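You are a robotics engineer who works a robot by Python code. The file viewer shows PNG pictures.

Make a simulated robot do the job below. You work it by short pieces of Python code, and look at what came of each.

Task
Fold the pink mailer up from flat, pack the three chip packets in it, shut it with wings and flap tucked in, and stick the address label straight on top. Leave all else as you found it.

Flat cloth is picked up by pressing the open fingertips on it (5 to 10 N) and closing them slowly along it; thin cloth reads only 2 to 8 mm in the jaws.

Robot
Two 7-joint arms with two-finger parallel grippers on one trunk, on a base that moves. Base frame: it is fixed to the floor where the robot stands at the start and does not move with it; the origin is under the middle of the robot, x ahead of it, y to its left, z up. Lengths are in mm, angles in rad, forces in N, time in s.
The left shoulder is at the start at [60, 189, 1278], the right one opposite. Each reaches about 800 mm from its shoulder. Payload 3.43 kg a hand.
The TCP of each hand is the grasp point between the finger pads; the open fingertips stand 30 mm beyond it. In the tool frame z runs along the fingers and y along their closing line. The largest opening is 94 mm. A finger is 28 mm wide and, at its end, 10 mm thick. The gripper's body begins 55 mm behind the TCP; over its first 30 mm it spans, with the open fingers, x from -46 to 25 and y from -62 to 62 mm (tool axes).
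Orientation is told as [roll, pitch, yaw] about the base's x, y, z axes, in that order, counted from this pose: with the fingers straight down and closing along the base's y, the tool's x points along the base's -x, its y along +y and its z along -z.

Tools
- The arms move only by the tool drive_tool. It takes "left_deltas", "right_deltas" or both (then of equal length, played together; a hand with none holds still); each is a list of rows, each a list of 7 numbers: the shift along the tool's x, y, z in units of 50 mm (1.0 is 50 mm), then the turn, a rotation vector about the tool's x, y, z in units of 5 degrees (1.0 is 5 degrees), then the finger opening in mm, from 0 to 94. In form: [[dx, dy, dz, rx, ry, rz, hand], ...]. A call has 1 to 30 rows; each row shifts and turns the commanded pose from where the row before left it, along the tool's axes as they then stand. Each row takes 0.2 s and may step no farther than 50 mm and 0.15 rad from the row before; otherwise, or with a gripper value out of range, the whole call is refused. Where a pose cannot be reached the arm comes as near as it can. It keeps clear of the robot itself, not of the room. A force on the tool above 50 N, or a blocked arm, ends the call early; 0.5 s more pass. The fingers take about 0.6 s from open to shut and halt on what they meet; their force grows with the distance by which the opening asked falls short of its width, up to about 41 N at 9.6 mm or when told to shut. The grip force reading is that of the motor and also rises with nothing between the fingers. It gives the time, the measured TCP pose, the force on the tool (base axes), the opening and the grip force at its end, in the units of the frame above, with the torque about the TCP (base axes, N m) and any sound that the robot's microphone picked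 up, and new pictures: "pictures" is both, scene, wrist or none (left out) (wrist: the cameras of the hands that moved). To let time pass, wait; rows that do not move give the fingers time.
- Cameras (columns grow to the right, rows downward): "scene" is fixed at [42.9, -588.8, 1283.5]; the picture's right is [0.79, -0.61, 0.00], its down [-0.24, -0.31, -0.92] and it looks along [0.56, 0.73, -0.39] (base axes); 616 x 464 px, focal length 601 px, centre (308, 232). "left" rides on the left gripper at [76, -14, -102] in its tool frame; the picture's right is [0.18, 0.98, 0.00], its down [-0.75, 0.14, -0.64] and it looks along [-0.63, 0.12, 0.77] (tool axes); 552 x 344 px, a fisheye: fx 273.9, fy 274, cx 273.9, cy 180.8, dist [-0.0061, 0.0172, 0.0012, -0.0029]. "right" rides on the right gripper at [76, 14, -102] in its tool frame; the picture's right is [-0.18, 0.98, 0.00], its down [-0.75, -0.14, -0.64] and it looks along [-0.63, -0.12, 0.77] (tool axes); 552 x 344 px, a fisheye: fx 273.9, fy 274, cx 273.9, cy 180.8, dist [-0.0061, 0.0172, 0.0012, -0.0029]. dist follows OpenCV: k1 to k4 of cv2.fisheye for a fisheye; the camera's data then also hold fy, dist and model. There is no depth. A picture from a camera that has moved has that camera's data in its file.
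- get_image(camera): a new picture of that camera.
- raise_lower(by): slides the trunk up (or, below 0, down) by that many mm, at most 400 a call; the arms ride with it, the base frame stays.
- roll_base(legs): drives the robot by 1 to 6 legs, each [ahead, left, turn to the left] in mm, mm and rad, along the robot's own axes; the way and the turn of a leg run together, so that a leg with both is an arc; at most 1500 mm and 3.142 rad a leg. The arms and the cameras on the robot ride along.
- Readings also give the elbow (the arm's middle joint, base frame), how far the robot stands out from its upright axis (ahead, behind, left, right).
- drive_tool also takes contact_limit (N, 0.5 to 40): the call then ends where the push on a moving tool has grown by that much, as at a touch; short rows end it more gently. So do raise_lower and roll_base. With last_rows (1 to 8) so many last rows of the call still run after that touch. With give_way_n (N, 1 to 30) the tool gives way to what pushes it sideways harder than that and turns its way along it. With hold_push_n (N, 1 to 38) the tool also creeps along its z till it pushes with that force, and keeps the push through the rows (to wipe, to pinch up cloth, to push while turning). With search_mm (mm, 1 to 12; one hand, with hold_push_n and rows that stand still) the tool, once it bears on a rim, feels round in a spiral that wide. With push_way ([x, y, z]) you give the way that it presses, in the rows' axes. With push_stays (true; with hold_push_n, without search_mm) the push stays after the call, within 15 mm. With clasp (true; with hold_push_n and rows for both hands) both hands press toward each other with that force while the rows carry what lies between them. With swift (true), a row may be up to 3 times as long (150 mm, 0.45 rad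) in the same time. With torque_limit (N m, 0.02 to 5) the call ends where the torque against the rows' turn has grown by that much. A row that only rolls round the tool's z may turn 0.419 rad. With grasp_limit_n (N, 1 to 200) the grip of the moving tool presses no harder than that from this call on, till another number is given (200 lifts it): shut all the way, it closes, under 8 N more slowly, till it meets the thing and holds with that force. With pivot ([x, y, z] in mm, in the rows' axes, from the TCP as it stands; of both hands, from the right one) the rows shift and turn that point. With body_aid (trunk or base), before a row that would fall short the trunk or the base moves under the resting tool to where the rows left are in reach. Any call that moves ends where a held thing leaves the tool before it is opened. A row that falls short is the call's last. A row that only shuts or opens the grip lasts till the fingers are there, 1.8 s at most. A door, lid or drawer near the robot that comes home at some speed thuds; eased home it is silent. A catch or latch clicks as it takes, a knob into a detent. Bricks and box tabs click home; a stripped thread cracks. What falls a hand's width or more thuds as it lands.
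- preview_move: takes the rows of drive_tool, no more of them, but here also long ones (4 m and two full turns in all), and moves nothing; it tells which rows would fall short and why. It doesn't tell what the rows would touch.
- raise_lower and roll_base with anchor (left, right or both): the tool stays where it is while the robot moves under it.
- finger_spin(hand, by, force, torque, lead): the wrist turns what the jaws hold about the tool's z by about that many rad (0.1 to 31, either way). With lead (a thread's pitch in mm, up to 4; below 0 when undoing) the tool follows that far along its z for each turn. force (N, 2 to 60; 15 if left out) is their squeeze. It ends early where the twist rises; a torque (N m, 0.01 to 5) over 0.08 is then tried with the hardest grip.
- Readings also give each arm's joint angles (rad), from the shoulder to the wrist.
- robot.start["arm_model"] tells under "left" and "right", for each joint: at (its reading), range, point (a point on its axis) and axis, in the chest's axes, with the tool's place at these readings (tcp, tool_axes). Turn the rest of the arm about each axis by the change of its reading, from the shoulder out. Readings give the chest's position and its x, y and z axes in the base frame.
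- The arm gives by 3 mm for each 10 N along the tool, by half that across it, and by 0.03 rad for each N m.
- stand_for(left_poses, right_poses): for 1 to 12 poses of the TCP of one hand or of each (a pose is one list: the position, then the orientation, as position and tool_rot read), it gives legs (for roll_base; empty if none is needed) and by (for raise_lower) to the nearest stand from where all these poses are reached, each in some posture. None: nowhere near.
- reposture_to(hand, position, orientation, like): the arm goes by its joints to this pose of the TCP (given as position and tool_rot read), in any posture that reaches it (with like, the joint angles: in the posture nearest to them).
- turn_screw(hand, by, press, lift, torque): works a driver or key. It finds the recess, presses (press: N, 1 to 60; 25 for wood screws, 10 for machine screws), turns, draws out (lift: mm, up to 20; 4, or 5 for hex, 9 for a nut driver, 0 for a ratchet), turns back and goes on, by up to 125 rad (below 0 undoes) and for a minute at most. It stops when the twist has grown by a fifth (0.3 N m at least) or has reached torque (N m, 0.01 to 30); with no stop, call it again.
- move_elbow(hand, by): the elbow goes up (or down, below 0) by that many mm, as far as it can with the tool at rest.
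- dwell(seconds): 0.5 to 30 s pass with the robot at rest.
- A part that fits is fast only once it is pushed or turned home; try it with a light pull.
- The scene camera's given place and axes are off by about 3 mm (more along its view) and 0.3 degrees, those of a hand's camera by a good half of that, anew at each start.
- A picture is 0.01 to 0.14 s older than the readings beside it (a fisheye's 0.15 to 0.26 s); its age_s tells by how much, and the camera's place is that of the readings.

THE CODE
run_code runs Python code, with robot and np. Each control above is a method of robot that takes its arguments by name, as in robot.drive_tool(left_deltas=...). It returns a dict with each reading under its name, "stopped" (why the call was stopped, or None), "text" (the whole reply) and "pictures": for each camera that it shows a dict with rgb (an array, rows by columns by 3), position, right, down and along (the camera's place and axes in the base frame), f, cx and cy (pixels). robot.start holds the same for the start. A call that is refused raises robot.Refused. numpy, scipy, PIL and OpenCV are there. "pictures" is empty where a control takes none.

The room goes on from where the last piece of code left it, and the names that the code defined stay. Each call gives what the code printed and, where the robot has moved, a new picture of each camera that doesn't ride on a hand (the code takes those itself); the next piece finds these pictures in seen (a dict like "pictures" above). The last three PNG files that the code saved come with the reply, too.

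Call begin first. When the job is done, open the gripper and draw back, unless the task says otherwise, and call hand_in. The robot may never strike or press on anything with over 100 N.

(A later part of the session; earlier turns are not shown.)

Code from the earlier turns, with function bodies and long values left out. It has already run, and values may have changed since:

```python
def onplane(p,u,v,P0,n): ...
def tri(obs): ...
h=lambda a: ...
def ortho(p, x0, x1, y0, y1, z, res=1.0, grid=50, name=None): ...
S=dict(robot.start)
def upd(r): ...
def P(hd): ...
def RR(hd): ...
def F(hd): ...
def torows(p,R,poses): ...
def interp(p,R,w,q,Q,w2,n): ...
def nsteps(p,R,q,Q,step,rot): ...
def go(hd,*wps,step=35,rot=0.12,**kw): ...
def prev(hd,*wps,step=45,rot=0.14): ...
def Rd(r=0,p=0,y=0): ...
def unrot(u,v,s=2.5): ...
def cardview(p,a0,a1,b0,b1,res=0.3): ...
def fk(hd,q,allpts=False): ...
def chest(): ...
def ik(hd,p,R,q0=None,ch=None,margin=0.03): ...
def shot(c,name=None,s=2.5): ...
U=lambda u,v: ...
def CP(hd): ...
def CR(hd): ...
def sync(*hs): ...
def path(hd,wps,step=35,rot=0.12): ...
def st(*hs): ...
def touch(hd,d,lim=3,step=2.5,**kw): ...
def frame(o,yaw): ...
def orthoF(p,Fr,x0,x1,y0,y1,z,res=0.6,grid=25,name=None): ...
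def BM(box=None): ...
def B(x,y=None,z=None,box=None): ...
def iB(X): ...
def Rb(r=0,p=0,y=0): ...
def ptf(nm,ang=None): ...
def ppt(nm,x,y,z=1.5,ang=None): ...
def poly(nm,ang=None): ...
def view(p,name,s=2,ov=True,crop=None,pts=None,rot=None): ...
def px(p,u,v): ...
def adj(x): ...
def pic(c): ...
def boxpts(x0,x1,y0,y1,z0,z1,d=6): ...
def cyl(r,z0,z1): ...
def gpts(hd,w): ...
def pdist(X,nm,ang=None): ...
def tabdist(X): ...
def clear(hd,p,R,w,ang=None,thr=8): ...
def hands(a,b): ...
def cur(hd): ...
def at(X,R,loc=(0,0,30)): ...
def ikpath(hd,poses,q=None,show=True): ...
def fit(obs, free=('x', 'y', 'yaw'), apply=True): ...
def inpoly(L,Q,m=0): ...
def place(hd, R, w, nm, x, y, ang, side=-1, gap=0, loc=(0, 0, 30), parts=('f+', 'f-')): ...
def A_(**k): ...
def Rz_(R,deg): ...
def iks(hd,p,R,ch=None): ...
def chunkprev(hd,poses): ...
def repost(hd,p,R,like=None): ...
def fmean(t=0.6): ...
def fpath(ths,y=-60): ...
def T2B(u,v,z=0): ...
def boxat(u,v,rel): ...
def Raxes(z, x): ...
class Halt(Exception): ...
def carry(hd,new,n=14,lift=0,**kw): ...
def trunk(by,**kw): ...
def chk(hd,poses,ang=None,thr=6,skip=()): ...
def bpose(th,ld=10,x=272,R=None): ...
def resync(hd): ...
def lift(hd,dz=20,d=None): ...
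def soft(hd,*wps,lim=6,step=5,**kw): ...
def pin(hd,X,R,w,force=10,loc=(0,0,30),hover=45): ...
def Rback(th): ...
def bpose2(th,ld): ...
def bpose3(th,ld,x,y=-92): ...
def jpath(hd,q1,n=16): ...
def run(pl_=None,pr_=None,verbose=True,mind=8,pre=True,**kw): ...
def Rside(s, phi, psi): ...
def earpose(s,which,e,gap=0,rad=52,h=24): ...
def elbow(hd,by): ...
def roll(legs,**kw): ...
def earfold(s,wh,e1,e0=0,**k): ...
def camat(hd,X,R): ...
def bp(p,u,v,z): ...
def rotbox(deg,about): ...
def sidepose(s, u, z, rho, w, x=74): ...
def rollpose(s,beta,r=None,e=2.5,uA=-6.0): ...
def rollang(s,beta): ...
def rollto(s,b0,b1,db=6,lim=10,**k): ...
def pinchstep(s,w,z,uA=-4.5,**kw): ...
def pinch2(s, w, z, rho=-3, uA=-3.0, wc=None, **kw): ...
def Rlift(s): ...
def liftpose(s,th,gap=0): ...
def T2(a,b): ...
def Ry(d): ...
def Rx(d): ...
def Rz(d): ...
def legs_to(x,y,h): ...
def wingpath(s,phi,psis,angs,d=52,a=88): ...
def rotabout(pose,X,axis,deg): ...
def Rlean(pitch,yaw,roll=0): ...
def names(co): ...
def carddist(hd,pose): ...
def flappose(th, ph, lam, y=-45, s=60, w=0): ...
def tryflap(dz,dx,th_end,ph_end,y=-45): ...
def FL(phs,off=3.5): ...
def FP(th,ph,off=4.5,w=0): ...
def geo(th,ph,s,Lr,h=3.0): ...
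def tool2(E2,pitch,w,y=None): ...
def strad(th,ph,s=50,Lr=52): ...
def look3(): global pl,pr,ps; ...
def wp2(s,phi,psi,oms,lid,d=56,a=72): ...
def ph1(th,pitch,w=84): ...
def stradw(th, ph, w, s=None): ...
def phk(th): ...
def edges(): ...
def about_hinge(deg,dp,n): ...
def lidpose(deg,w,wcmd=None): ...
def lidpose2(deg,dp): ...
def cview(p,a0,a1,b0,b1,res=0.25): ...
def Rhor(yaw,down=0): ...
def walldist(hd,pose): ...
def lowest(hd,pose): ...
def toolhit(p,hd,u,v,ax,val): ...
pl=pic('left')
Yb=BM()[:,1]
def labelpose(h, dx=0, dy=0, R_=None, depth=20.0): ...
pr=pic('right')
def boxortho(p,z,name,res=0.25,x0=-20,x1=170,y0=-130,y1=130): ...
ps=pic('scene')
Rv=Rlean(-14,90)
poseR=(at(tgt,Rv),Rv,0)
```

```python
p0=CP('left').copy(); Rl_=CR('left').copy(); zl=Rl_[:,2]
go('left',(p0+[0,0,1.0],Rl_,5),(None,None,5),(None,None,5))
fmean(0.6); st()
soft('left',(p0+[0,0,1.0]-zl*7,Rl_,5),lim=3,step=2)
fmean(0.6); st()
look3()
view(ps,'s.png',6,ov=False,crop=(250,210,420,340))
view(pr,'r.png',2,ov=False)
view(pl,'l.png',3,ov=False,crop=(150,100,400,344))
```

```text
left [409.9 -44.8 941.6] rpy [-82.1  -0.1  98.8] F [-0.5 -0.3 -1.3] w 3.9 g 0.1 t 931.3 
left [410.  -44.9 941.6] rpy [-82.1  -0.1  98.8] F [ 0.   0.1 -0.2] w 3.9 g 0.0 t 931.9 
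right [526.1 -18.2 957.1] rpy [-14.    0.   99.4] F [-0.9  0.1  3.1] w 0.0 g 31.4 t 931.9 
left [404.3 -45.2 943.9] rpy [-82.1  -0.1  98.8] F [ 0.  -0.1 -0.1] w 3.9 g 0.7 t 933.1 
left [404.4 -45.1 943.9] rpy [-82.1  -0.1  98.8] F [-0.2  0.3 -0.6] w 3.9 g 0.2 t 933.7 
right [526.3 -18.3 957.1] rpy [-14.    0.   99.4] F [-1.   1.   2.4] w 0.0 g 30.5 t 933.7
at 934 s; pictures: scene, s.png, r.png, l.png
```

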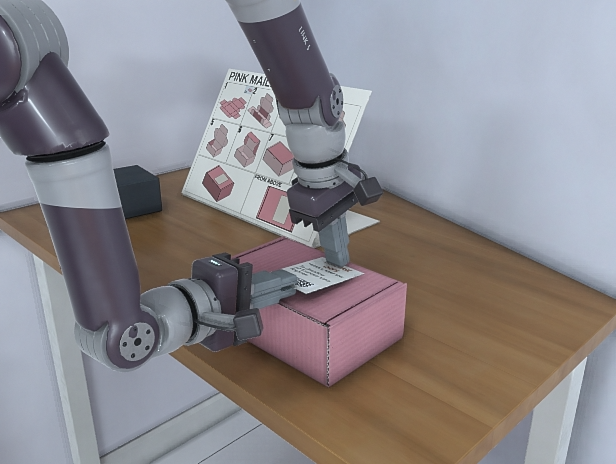

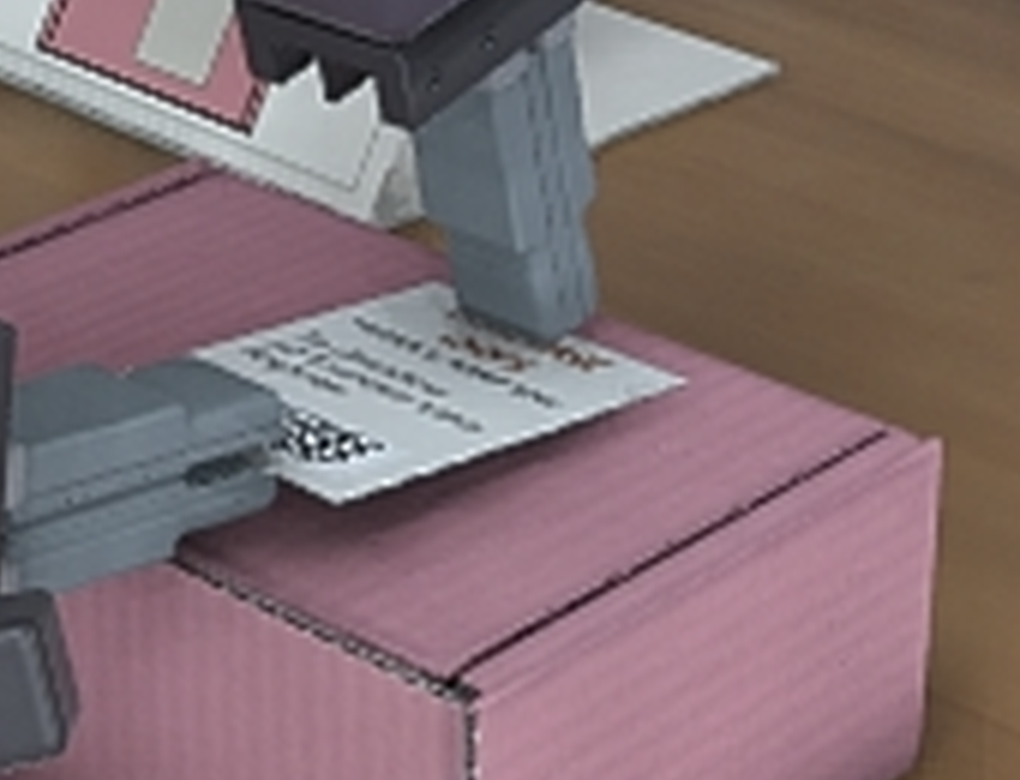

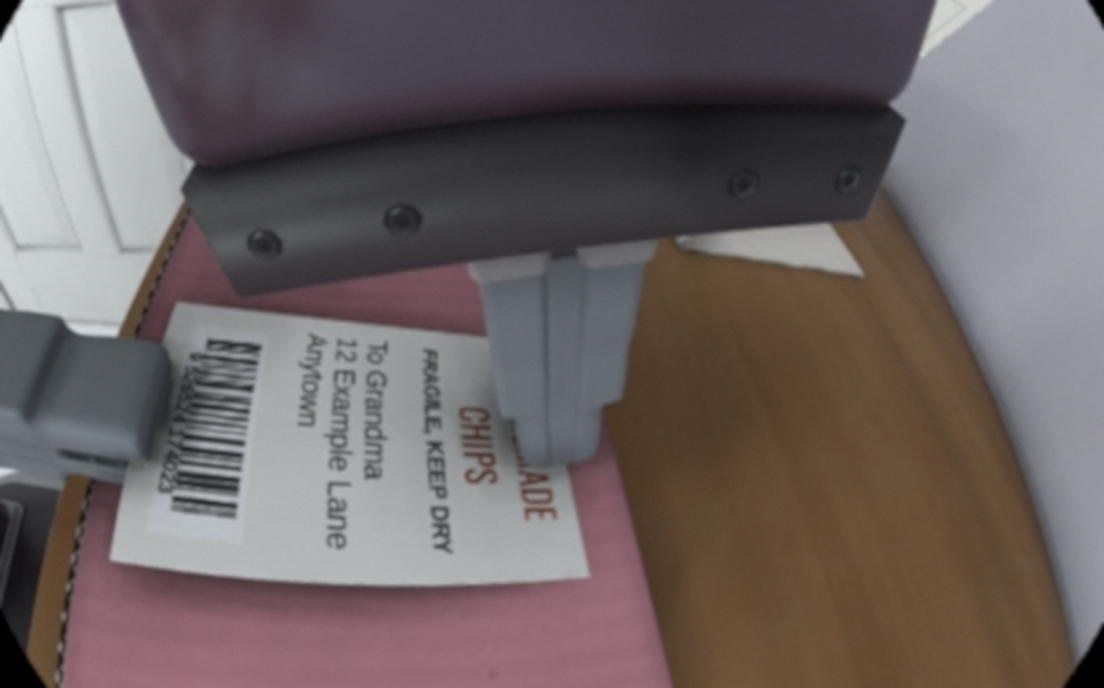

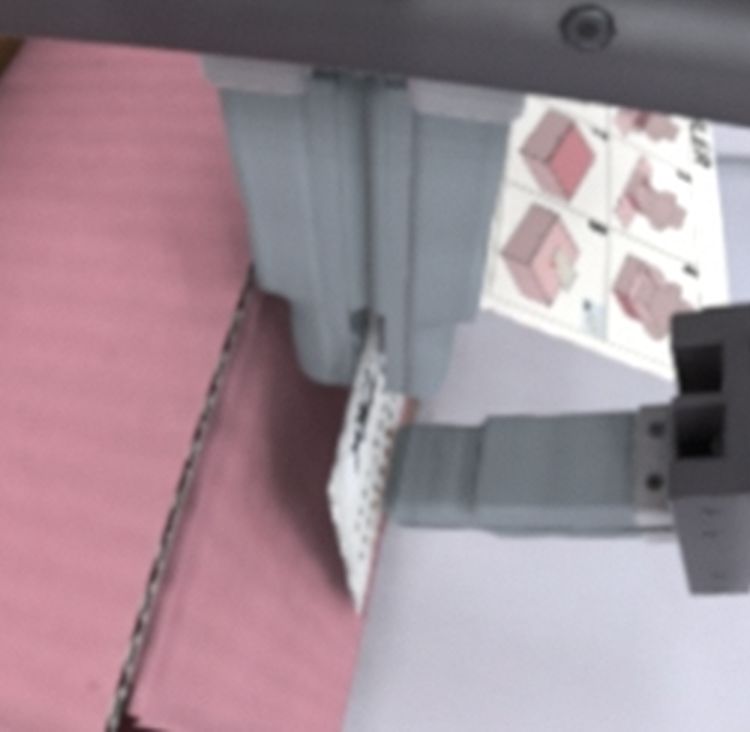

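```python
soft('left',(p0+[0,0,1.0]-zl*20,Rl_,5),lim=3,step=2)
fmean(0.6); st()
look3()
view(ps,'s.png',6,ov=False,crop=(250,210,420,340))
view(pr,'r.png',2,ov=False)
view(pl,'l.png',3,ov=False,crop=(150,100,400,344))
```

```text
left [390.5 -47.1 945.7] rpy [-82.1  -0.1  98.8] F [ 0.  -0.2  0.7] w 3.9 g 0.1 t 935.4 
left [390.6 -46.8 945.6] rpy [-82.1  -0.1  98.8] F [-0.2  0.6  0.7] w 3.9 g 0.0 t 936.0 
right [525.9 -17.2 955.9] rpy [-14.    0.   99.4] F [-0.5 -0.8  1.7] w 0.0 g 31.0 t 936.0
at 936 s; pictures: scene, s.png, r.png, l.png
```

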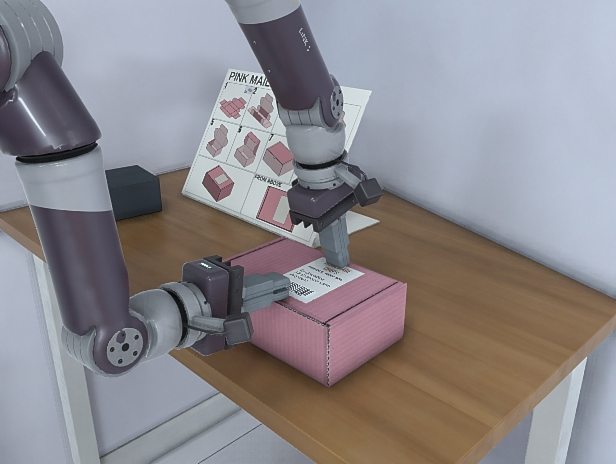

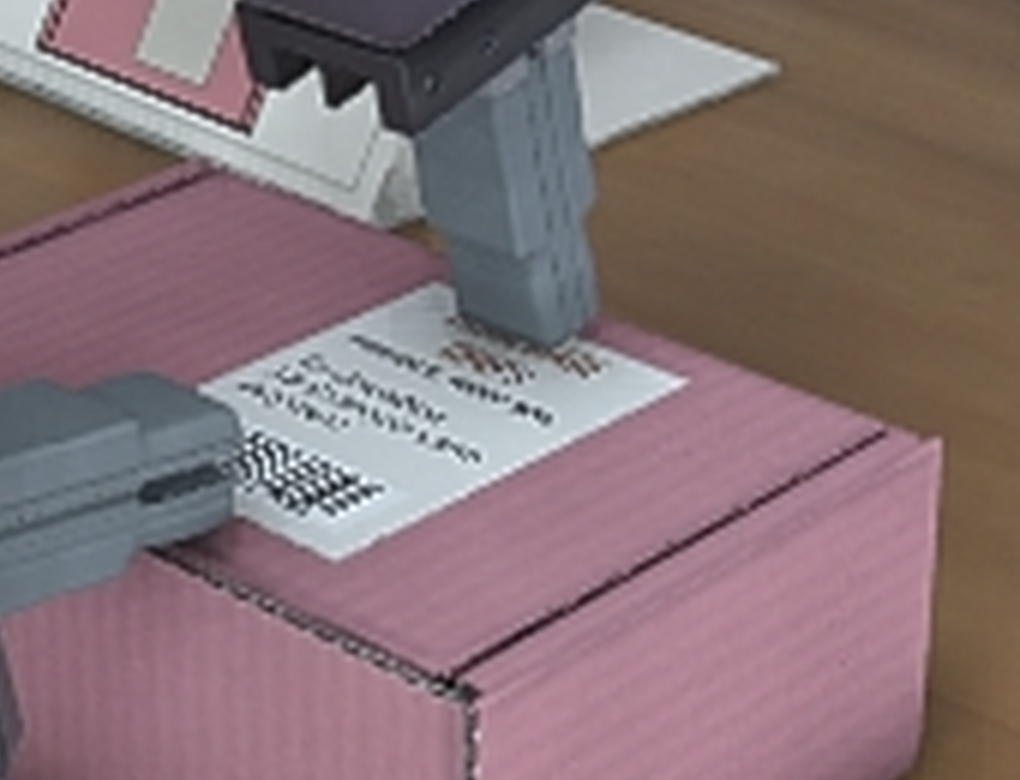

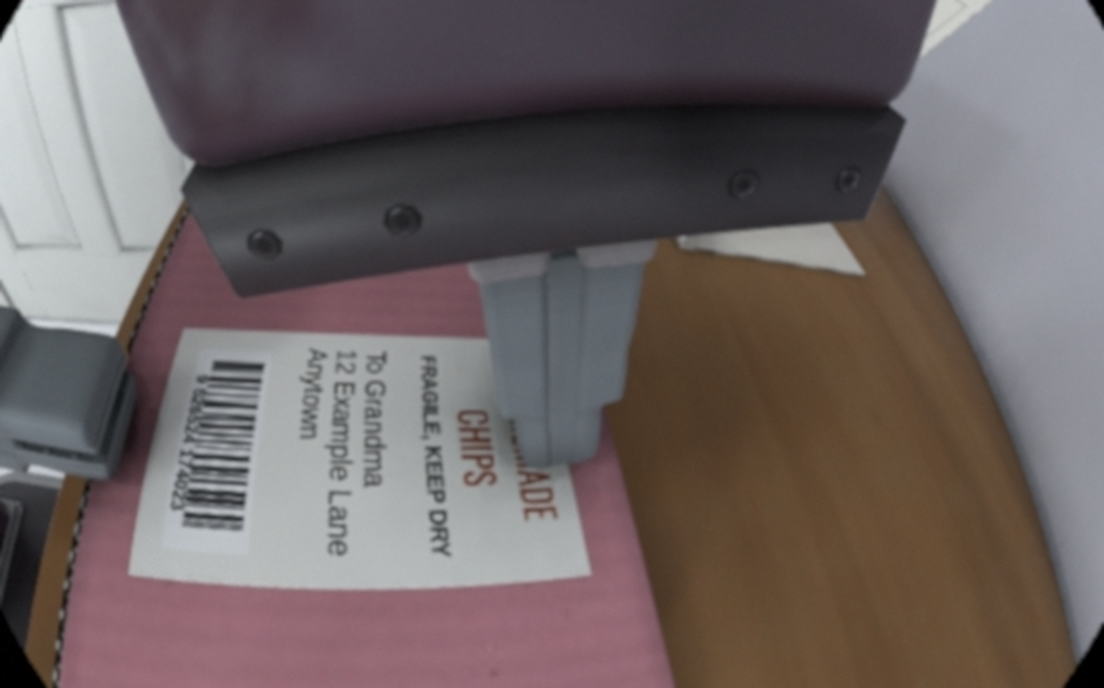

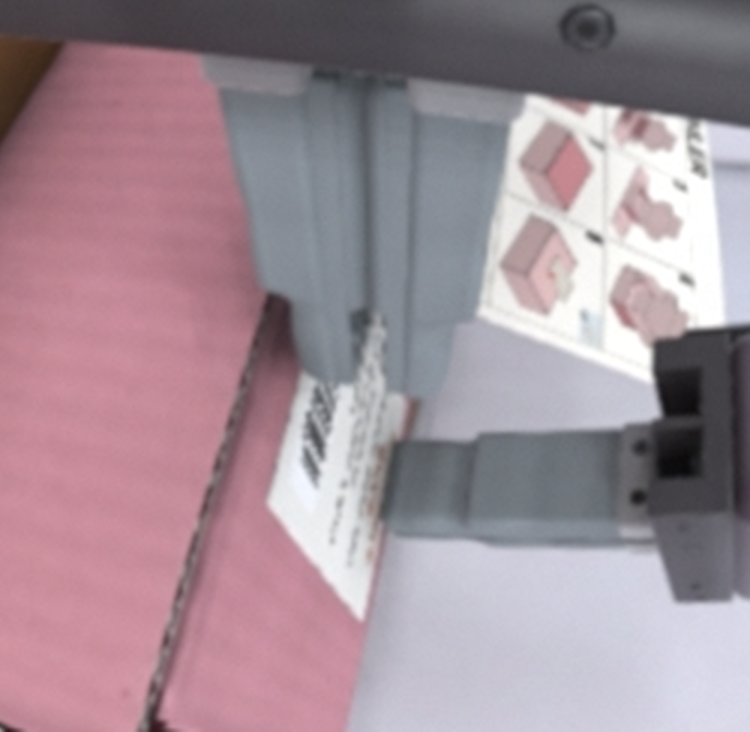

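```python
soft('left',(p0+[0,0,1.0]-zl*45+[0,0,8],Rl_,5),lim=4,step=5)
go('left',(p0+[0,0,1.0]-zl*80+[0,0,20],Rl_,5),step=20)
st()
look3()
boxortho(pr,85,'o.png')
boxortho(ps,85,'o2.png')
view(ps,'s.png',4,ov=False,crop=(190,170,420,400))
```

```text
left [366.5 -51.6 955.4] rpy [-82.1  -0.1  98.8] F [ 0.  -0.1  0. ] w 3.9 g 0.0 t 937.7 
  >> left hand out of reach, approached as far as the arm can: row 2 (row 2: the arm would meet the other arm; short by 17.0 mm and 0.0 rad)
left [348.2 -53.7 965.9] rpy [-82.1  -0.1  98.8] F [ 0.1  0.2 -0.1] w 3.9 g 0.0 t 938.8 
left [348.2 -53.7 965.9] rpy [-82.1  -0.1  98.8] F [ 0.1  0.2 -0.1] w 3.9 g 0.0 t 938.8 
right [525.8 -17.3 955.8] rpy [-14.    0.   99.4] F [-0.5 -0.3  1.2] w 0.0 g 30.6 t 938.8 
Traceback (most recent call last):
  File "code227", line 2, in <module>
    go('left',(p0+[0,0,1.0]-zl*80+[0,0,20],Rl_,5),step=20)
    ~~^^^^^^^^^^^^^^^^^^^^^^^^^^^^^^^^^^^^^^^^^^^^^^^^^^^^
  File "code4", line 52, in go
    return run(ps_ if hd=='left' else None, ps_ if hd=='right' else None,**kw)
  File "code55", line 10, in run
    return _run2(pl_,pr_,verbose,mind,**kw)
  File "code37", line 12, in run
    st(); raise Halt('move ended early: '+str(r['stopped']))
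          ^^^^^^^^^^^^^^^^^^^^^^^^^^^^^^^^^^^^^^^^^^^^^^^^^^
Halt: move ended early: None
at 939 s; pictures: scene
```

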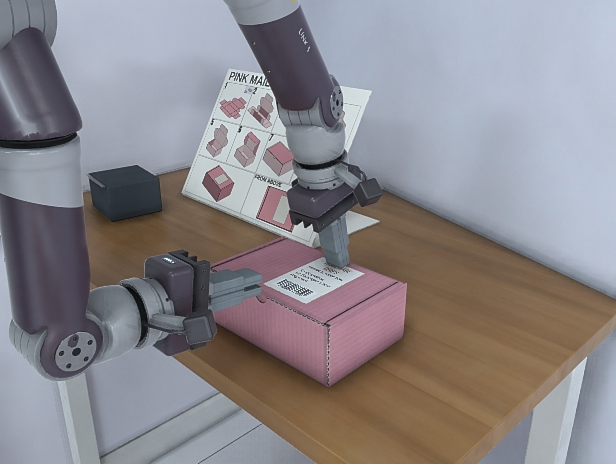

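```python
sync('left')
print({k:np.round(S[k],2) for k in S if 'elbow' in k or 'joint' in k})
look3()
boxortho(pr,85,'o.png')
boxortho(ps,85,'o2.png')
view(ps,'s.png',4,ov=False,crop=(190,170,420,400))
```

```text
{'left_joint angles': array([-1. ,  1.4,  0.6,  1.3,  1.1, -1.5,  1.6]), 'left_elbow': array([ 132.6,  -67.5, 1268.8]), 'right_joint angles': array([-0.2,  1.3,  0.1,  1.1, -0.1,  0.4, -1.3]), 'right_elbow': array([ 290.4,  -96.7, 1348.7]), "left joints allow a turn about the tool's z of": array([2.8, 0. ]), "right joints allow a turn about the tool's z of": array([ 4.2, -1.7])}
at 939 s; pictures: o.png, o2.png, s.png
```

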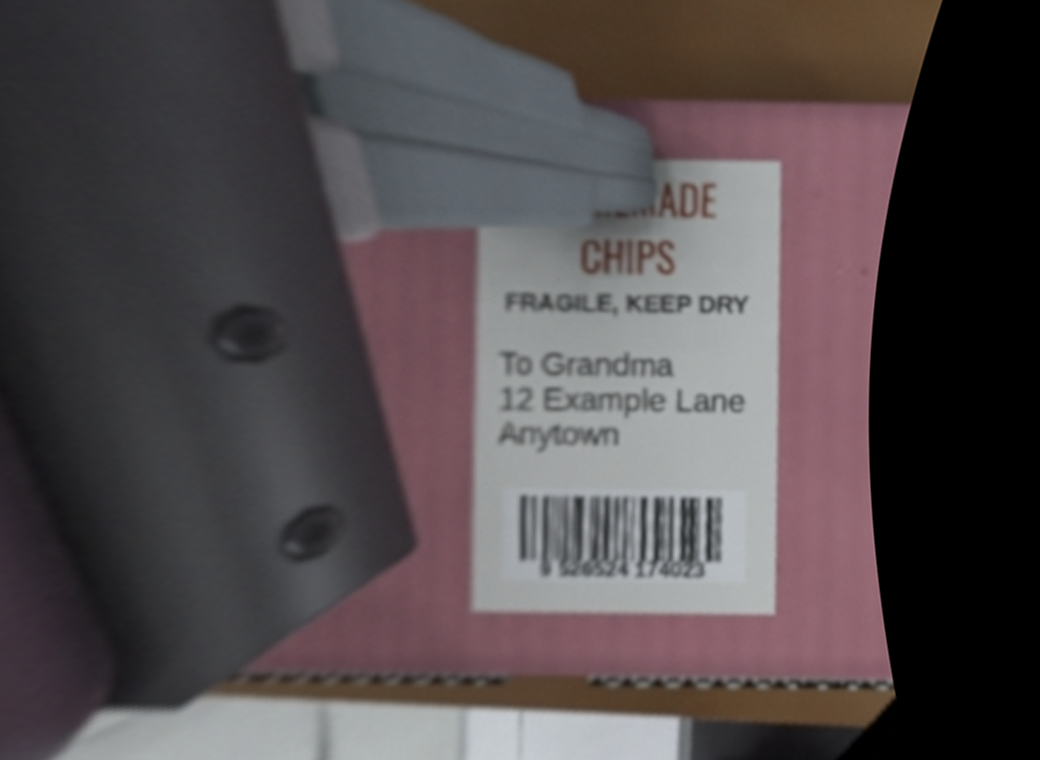

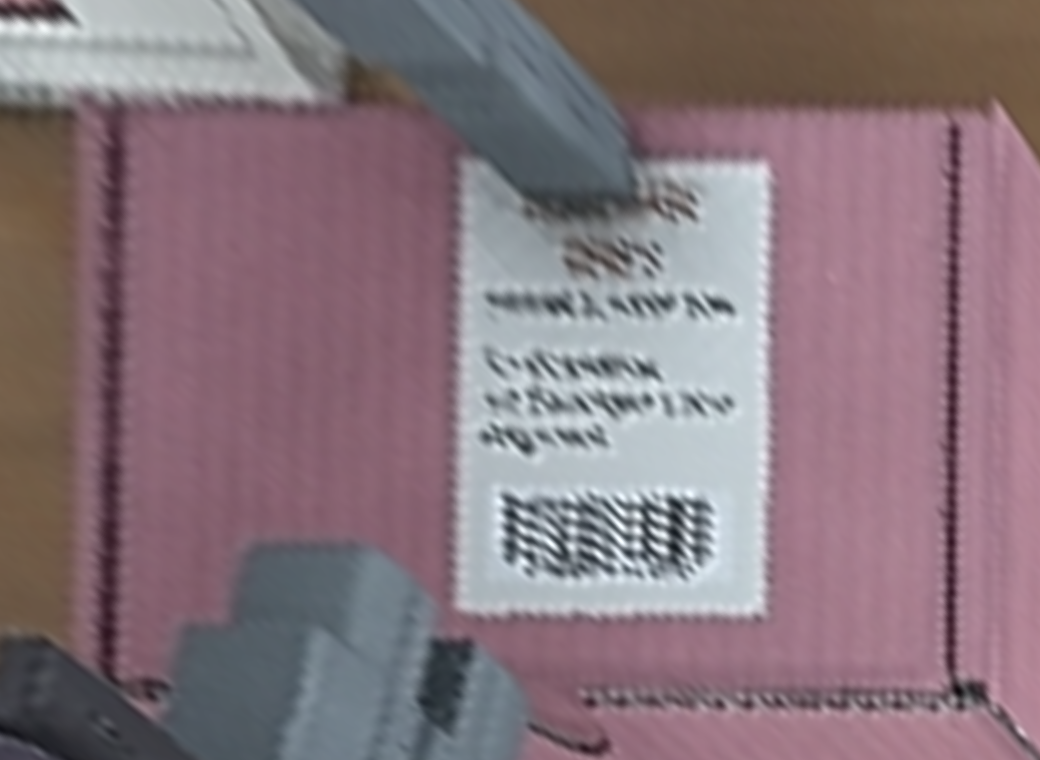

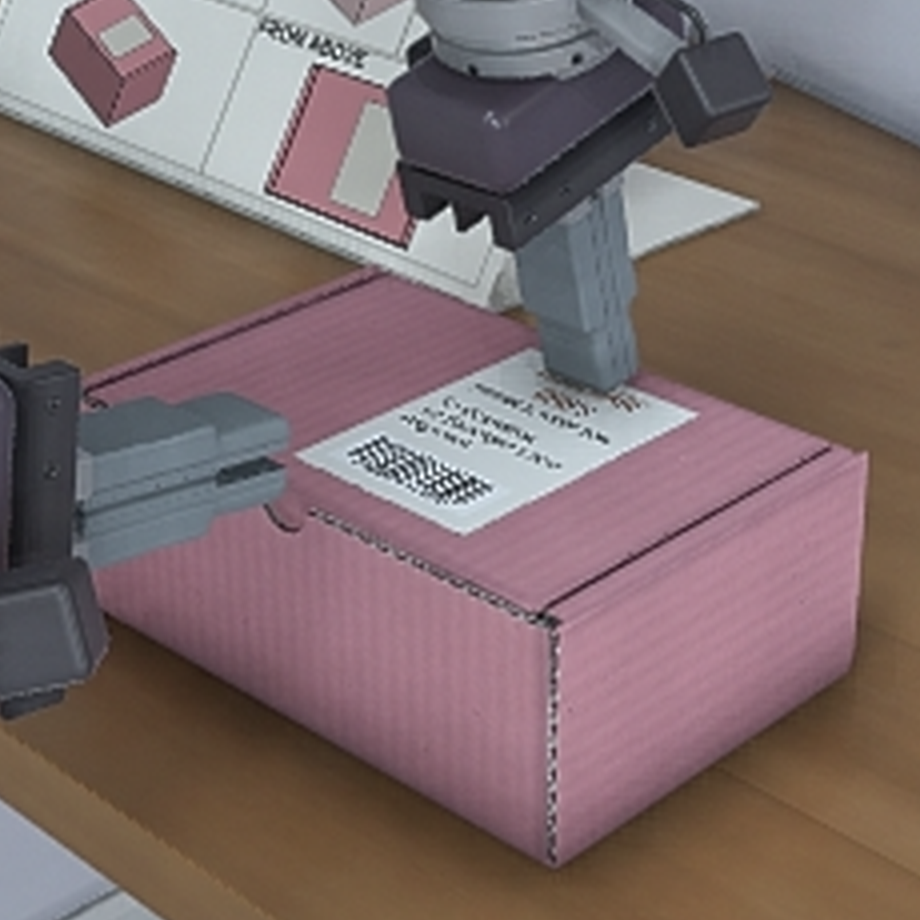

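```python
pL=CP('left').copy()
try:
    soft('left',(pL+Yb*25+[0,0,5],None),lim=5,step=5)
    go('left',(pL+Yb*190+[0,0,20],None),step=20)
except Halt as e:
    print('HALT',e)
print({k:np.round(S[k],2) for k in S if 'elbow' in k or 'joint' in k})
st()
```

```text
left [342.2 -29.5 970.9] rpy [-82.1  -0.1  98.8] F [-0.1  0.1  0.5] w 3.9 g 0.1 t 940.4 
left [315.2 133.6 983.4] rpy [-82.1  -0.1  98.8] F [ 0.5  0.1 -0.2] w 3.9 g 0.2 t 943.2 
{'left_joint angles': array([-0.5,  1.2,  0.9,  1.5,  0.5, -1.9,  1.8]), 'left_elbow': array([ 202.4,   70.1, 1268.2]), 'right_joint angles': array([-0.2,  1.4,  0.1,  1.1, -0.1,  0.4, -1.2]), 'right_elbow': array([ 291.7,  -97. , 1349.2]), "left joints allow a turn about the tool's z of": array([ 4.9, -1.2]), "right joints allow a turn about the tool's z of": array([ 4.2, -1.7])}
left [315.2 133.6 983.4] rpy [-82.1  -0.1  98.8] F [ 0.5  0.1 -0.2] w 3.9 g 0.2 t 943.2 
right [526.5 -17.3 955.9] rpy [-14.    0.   99.4] F [ 0.  -0.2  1. ] w 0.0 g 30.2 t 943.2
at 943 s; pictures: scene
```

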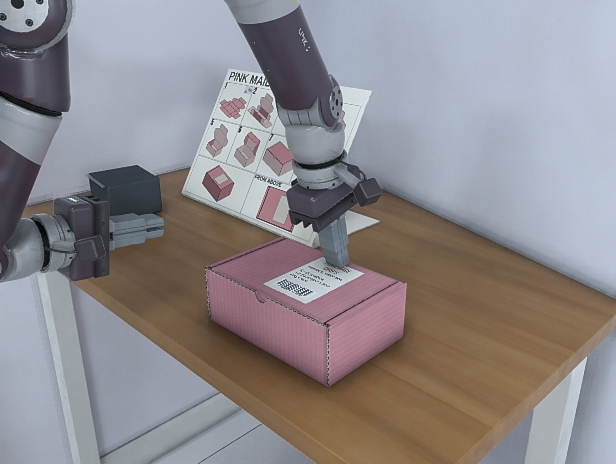

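```python
lift('right',15)
Rp=Rlean(0,90)
go('right',(at(B(122,-19.5,85+16),Rp),Rp,0),step=10,rot=0.06); sync('right')
def tipb(): return iB(P('right')+RR('right')@np.array([0,0,30]))
def presslabel(x,y,force=6,maxsink=4,hold=1.0,h0=8):
    soft('right',(at(B(x,y,85+h0),Rp),Rp,0),lim=4,step=5,verbose=False)
    soft('right',(at(B(x,y,85-3),Rp),Rp,0),lim=2.2,step=1.5,verbose=False)
    z0=None
    for i in range(14):
        fmean(0.6); f=F('right')[2]; z=tipb()[2]
        if z0 is None and f>1.0: z0=z
        print('  ',np.round(tipb(),1),F('right'))
        if f>force or (z0 is not None and z0-z>maxsink): break
        go('right',(CP('right')+[0,0,-0.8],None),step=2,verbose=False)
    fmean(hold); print('  end',np.round(tipb(),1),F('right'), S.get('sound'))
presslabel(122,-19.5,force=5.5,maxsink=2)
look3()
view(ps,'s.png',4,ov=False,crop=(190,170,420,400))
print(S['text'][-600:] if 'text' in S else list(S))
```

```text
right [526.7 -19.3 969.9] rpy [ 0.  -0.1 99.5] F [0.8 0.7 0.7] w 0.0 g 31.2 t 945.7 
Traceback (most recent call last):
  File "code230", line 7, in presslabel
    soft('right',(at(B(x,y,85-3),Rp),Rp,0),lim=2.2,step=1.5,verbose=False)
    ~~~~^^^^^^^^^^^^^^^^^^^^^^^^^^^^^^^^^^^^^^^^^^^^^^^^^^^^^^^^^^^^^^^^^^
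  File "code48", line 8, in soft
    return go(hd,*wps,step=step,contact_limit=lim,**kw)
  File "code4", line 52, in go
    return run(ps_ if hd=='left' else None, ps_ if hd=='right' else None,**kw)
  File "code55", line 9, in run
    if 'every row is in reach' not in t: raise Halt('preview: '+t)
                                         ^^^^^^^^^^^^^^^^^^^^^^^^^
Halt: preview: right hand would fall short: row 5 (row 5: joint 6 at its end (1 is at the shoulder); short by 3.0 mm and 0.0 rad; the last pose is in reach with the trunk moved by -50.0 mm; with body_aid the robot looks for a place from which the rows are in reach)
at 947 s; pictures: scene
```

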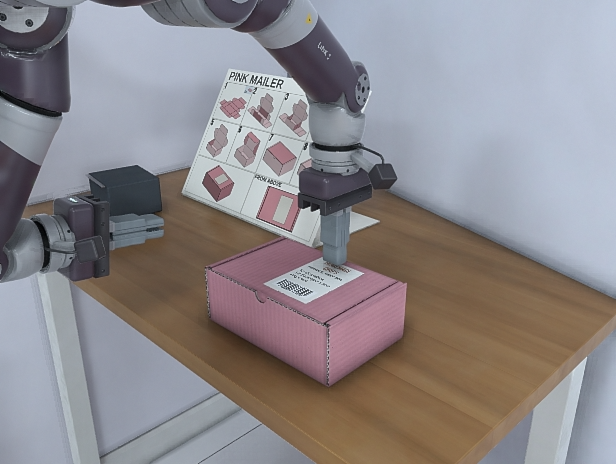

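```python
lift('right',8)
Rp=Rlean(-6,90)
go('right',(at(B(128,-19.5,85+16),Rp),Rp,0),step=10,rot=0.06); sync('right')
print(np.round(S['right_joint angles'],2))
presslabel(128,-19.5,force=5.5,maxsink=2)
look3()
view(ps,'s.png',4,ov=False,crop=(190,170,420,400))
print(S['text'][-900:] if 'text' in S else list(S))
```

```text
right [529.9 -16.8 969.3] rpy [-6.1 -0.1 99.4] F [ 0.6 -0.3  0.6] w 0.0 g 30.7 t 948.2 
[-0.2  1.4 -0.   0.9 -0.   0.7 -1.4]
   [129.5 -20.1  87.9] [ 0.9 -0.2  0.3]
   [129.5 -20.1  87.9] [ 0.9 -0.1  1. ]
   [127.6 -19.9  86. ] [-0.3  0.2  4.1]
   [127.6 -19.9  86. ] [ 0.8 -0.6  4.1]
   [128.1 -19.2  85.9] [-0.1 -0.8  4.5]
   [128.2 -19.2  85.8] [-0.2 -1.3  7.5]
  end [128.1 -19.2  85.8] [-0.2 -0.6  6.5] None
t_tool_rot: [-1.433, -0.001, 1.724]
left_force: [-0.1, 0.5, -0.2]
left_mean force: [-0.25, 0.03, 0.19]
left_moment: [0.01, 0.0, 0.02]
left_width: 3.9
left_grip_force: 0.0
left_joint angles: [-0.48, 1.203, 0.909, 1.511, 0.531, -1.855, 1.81]
left_elbow: [202.4, 70.1, 1268.2]
right_position: [530.0, -17.3, 954.1]
right_tool_rot: [-0.104, 0.001, 1.735]
right_force: [-0.2, -0.6, 6.5]
right_mean force: [-0.42, -0.87, 6.94]
right_moment: [-0.04, 0.04, -0.01]
right_width: 0.0
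right_grip_force: 31.2
right_joint angles: [-0.236, 1.51, -0.031, 0.822, -0.033, 0.737, -1.354]
right_elbow: [293.9, -100.1, 1311.9]
trunk travel left (down, up): [-895.0, 95.0]
robot x, y, heading: [-85.9, -30.5, 0.118]
stands out: [656.0, 261.0, 277.0, 268.0]
chest position: [-82.6, -32.8, 1324.2]
chest axes: [[0.9924, 0.1227, -0.0014], [-0.1227, 0.9924, 0.0001], [0.0014, 0.0001, 1.0]]
stops so far: 2, the hardest at 70 N
at 957 s; pictures: scene, r.png, l.png, s.png
```

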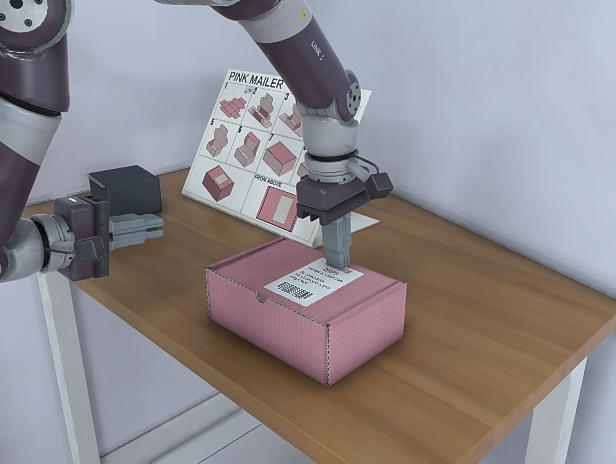

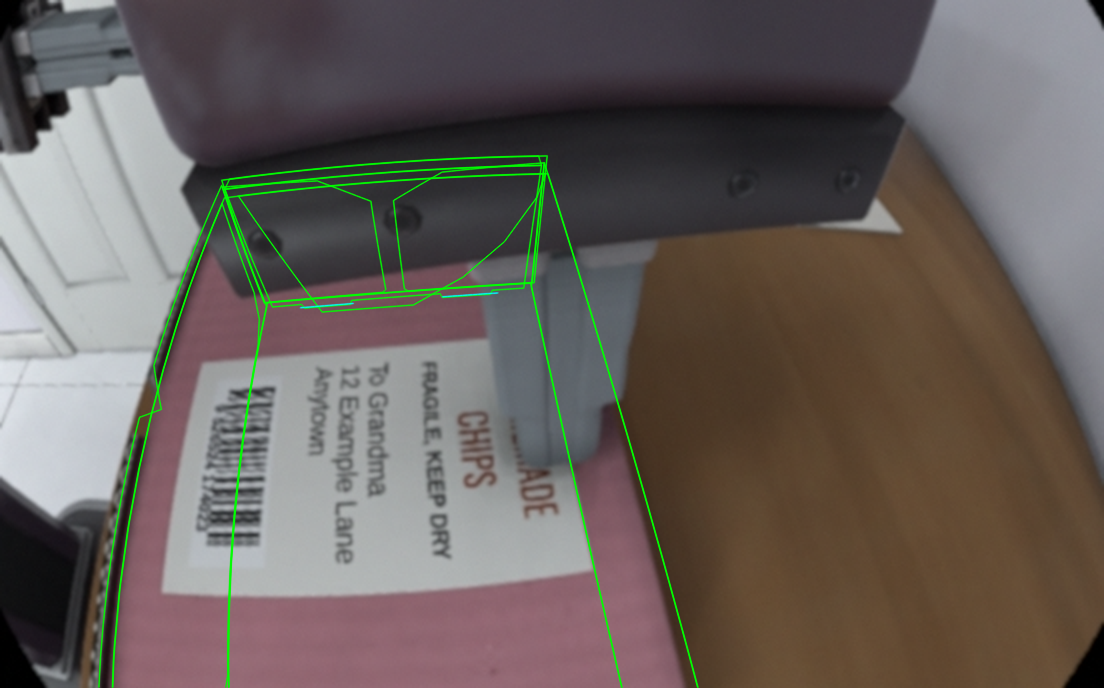

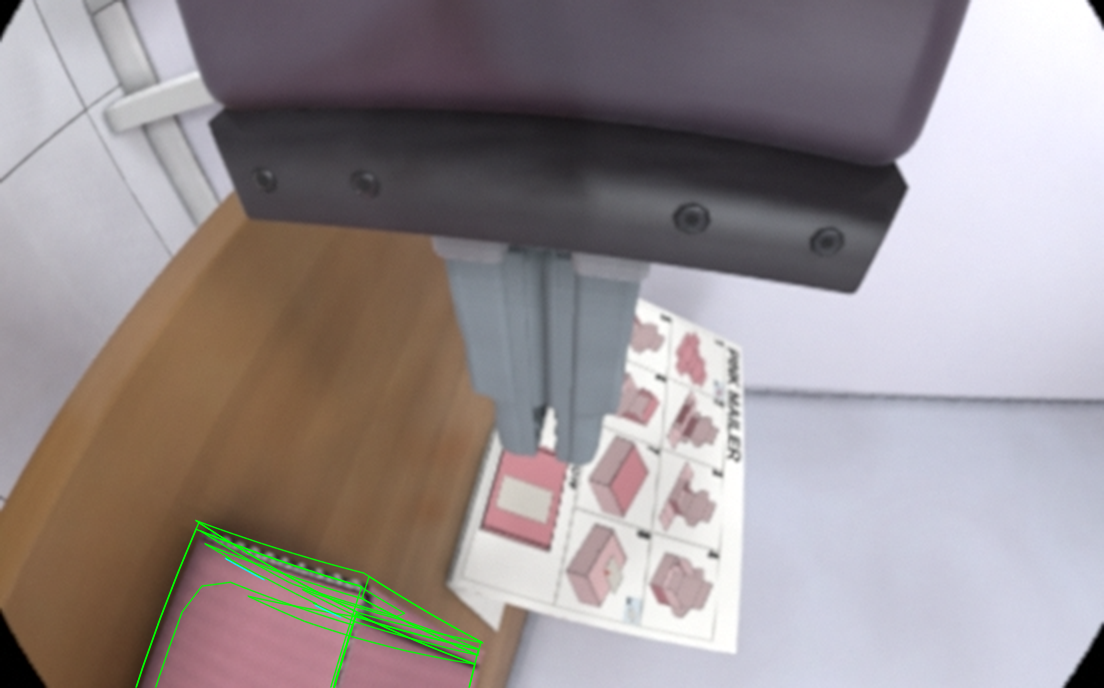

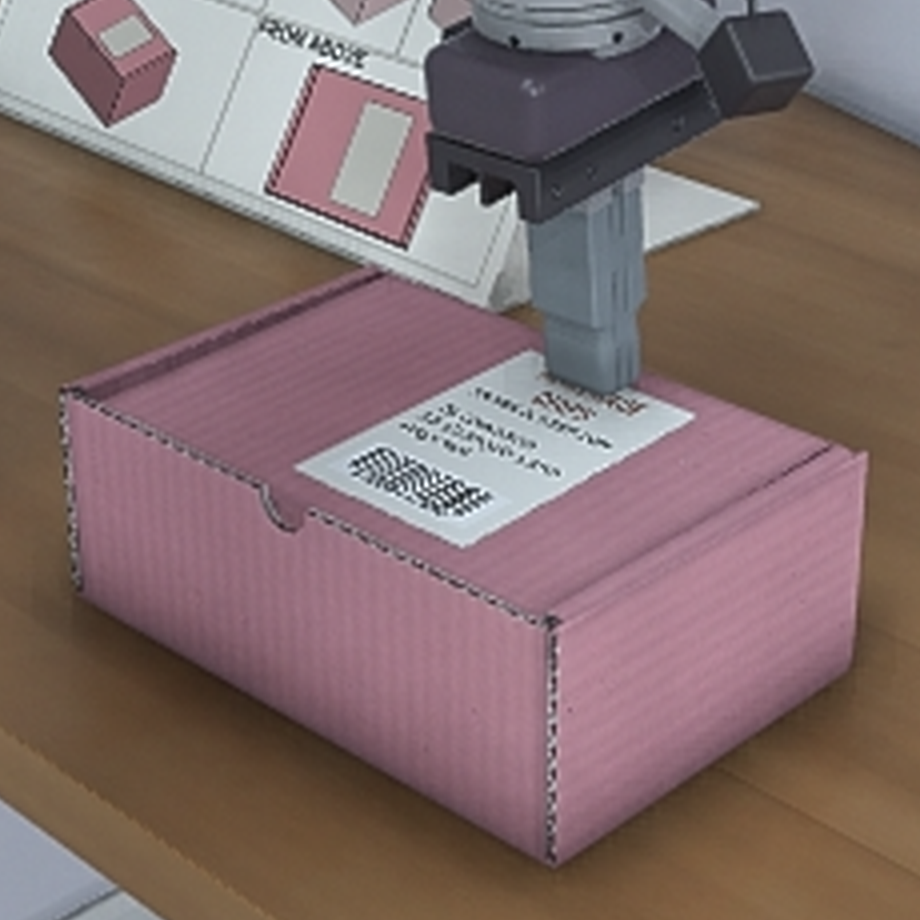

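```python
lift('right',20)
fmean(1.0)
look3()
view(pr,'r.png',2,ov=False)
boxortho(pr,85,'o.png')
view(ps,'s.png',4,ov=False,crop=(190,170,420,400))
```

```text
at 959 s; pictures: scene, r.png, o.png, s.png
```

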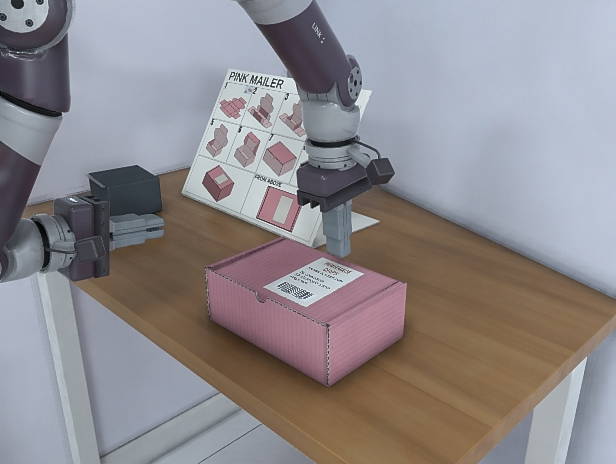

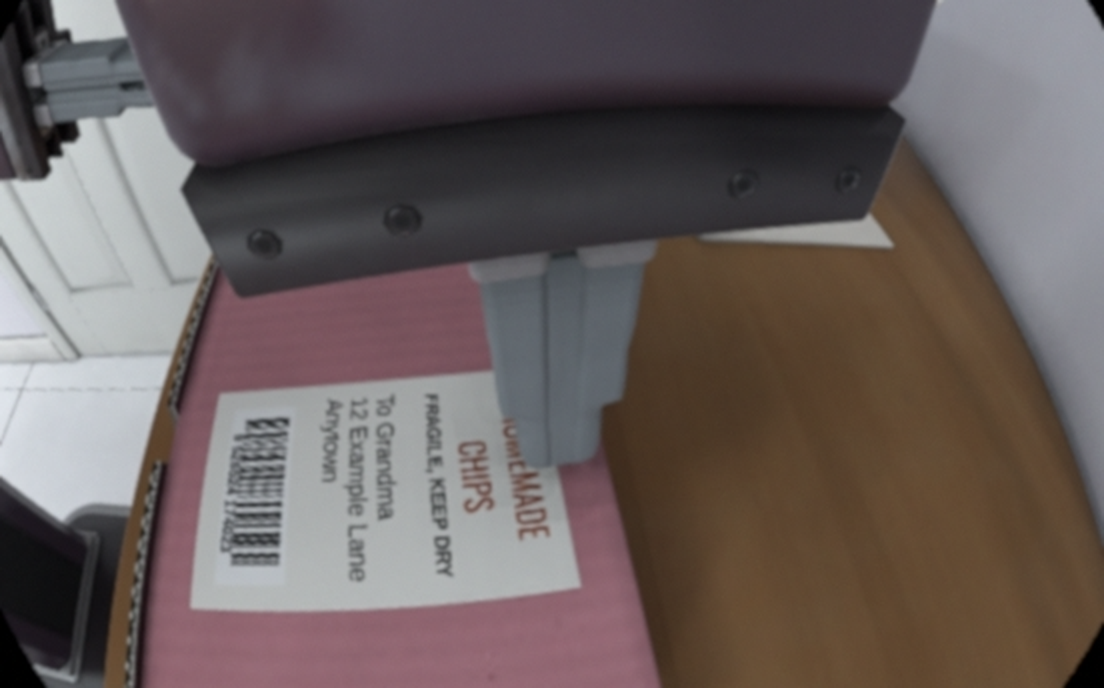

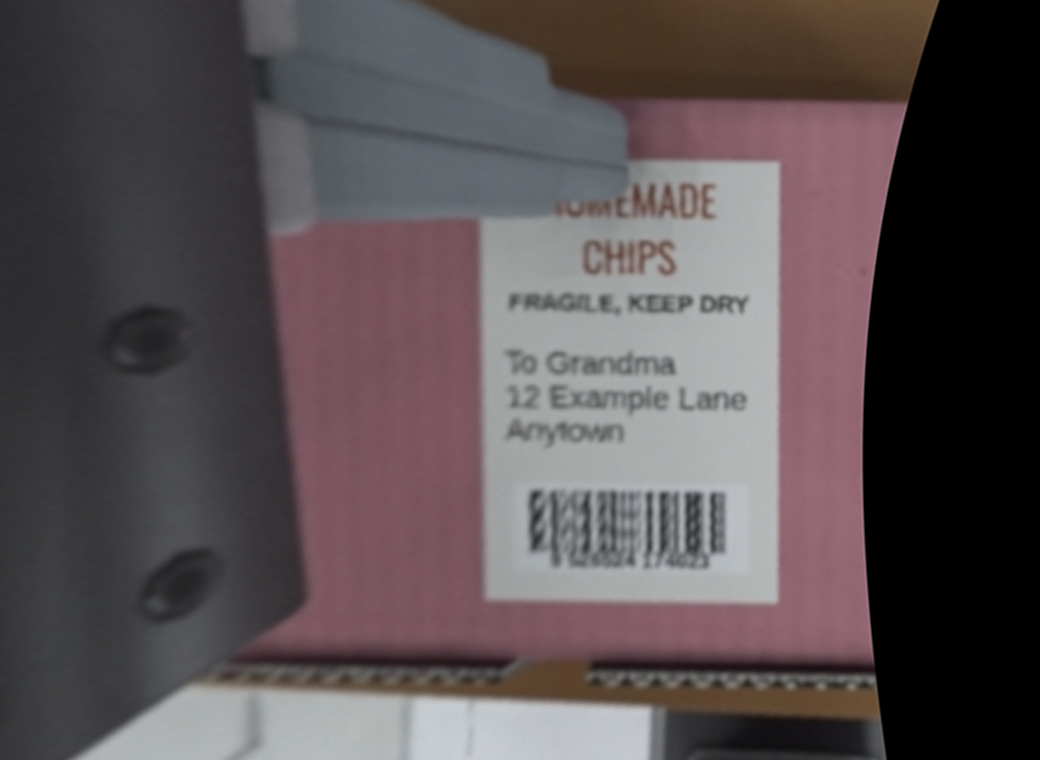

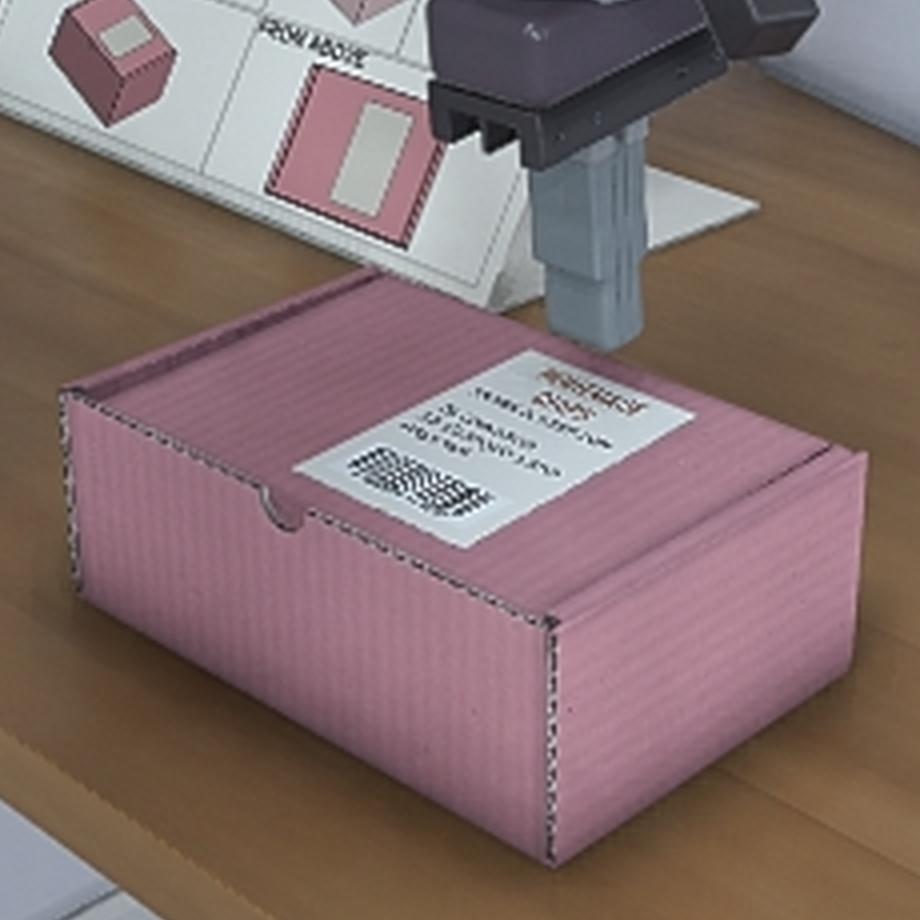

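```python
Rp=Rlean(-2,90)
def lidz(x): return 85.5-5.2*(148-x)/145
def presslabel(x,y,force=6,maxsink=2.5,hold=1.0,h0=7):
    zl_=lidz(x)
    go('right',(at(B(x,y,85+13),Rp),Rp,0),step=12,rot=0.06,verbose=False)
    soft('right',(at(B(x,y,zl_+h0-2),Rp),Rp,0),lim=4,step=4,verbose=False)
    soft('right',(at(B(x,y,zl_-2.5),Rp),Rp,0),lim=3,step=1.5,verbose=False)
    z0=None; log=[]
    for i in range(14):
        fmean(0.5); f=S['right_mean force'][2]; z=tipb()[2]
        if z0 is None and f>1.2: z0=z
        log.append((round(z,1),round(f,1)))
        if f>force or (z0 is not None and z0-z>maxsink): break
        go('right',(CP('right')+[0,0,-0.8],None),step=2,verbose=False)
    fmean(hold); print((x,y),log,'end',np.round(tipb(),1),S['right_mean force'],[l for l in S['text'].split('\n') if 'sound' in l.lower() or 'heard' in l.lower()])
presslabel(75,-19.5,force=5)
ps=pic('scene'); view(ps,'s1.png',4,ov=False,crop=(190,170,420,400))
lift('right',16)
ps=pic('scene'); view(ps,'s.png',4,ov=False,crop=(190,170,420,400))
```

```text
(75, -19.5) [(np.float64(83.1), -0.1), (np.float64(83.1), 0.2), (np.float64(82.9), 2.0), (np.float64(82.9), 5.0), (np.float64(82.8), 6.4)] end [ 74.8 -19.6  82.8] [-0.53, -0.52, 6.63] []
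at 969 s; pictures: scene, s1.png, s.png
```

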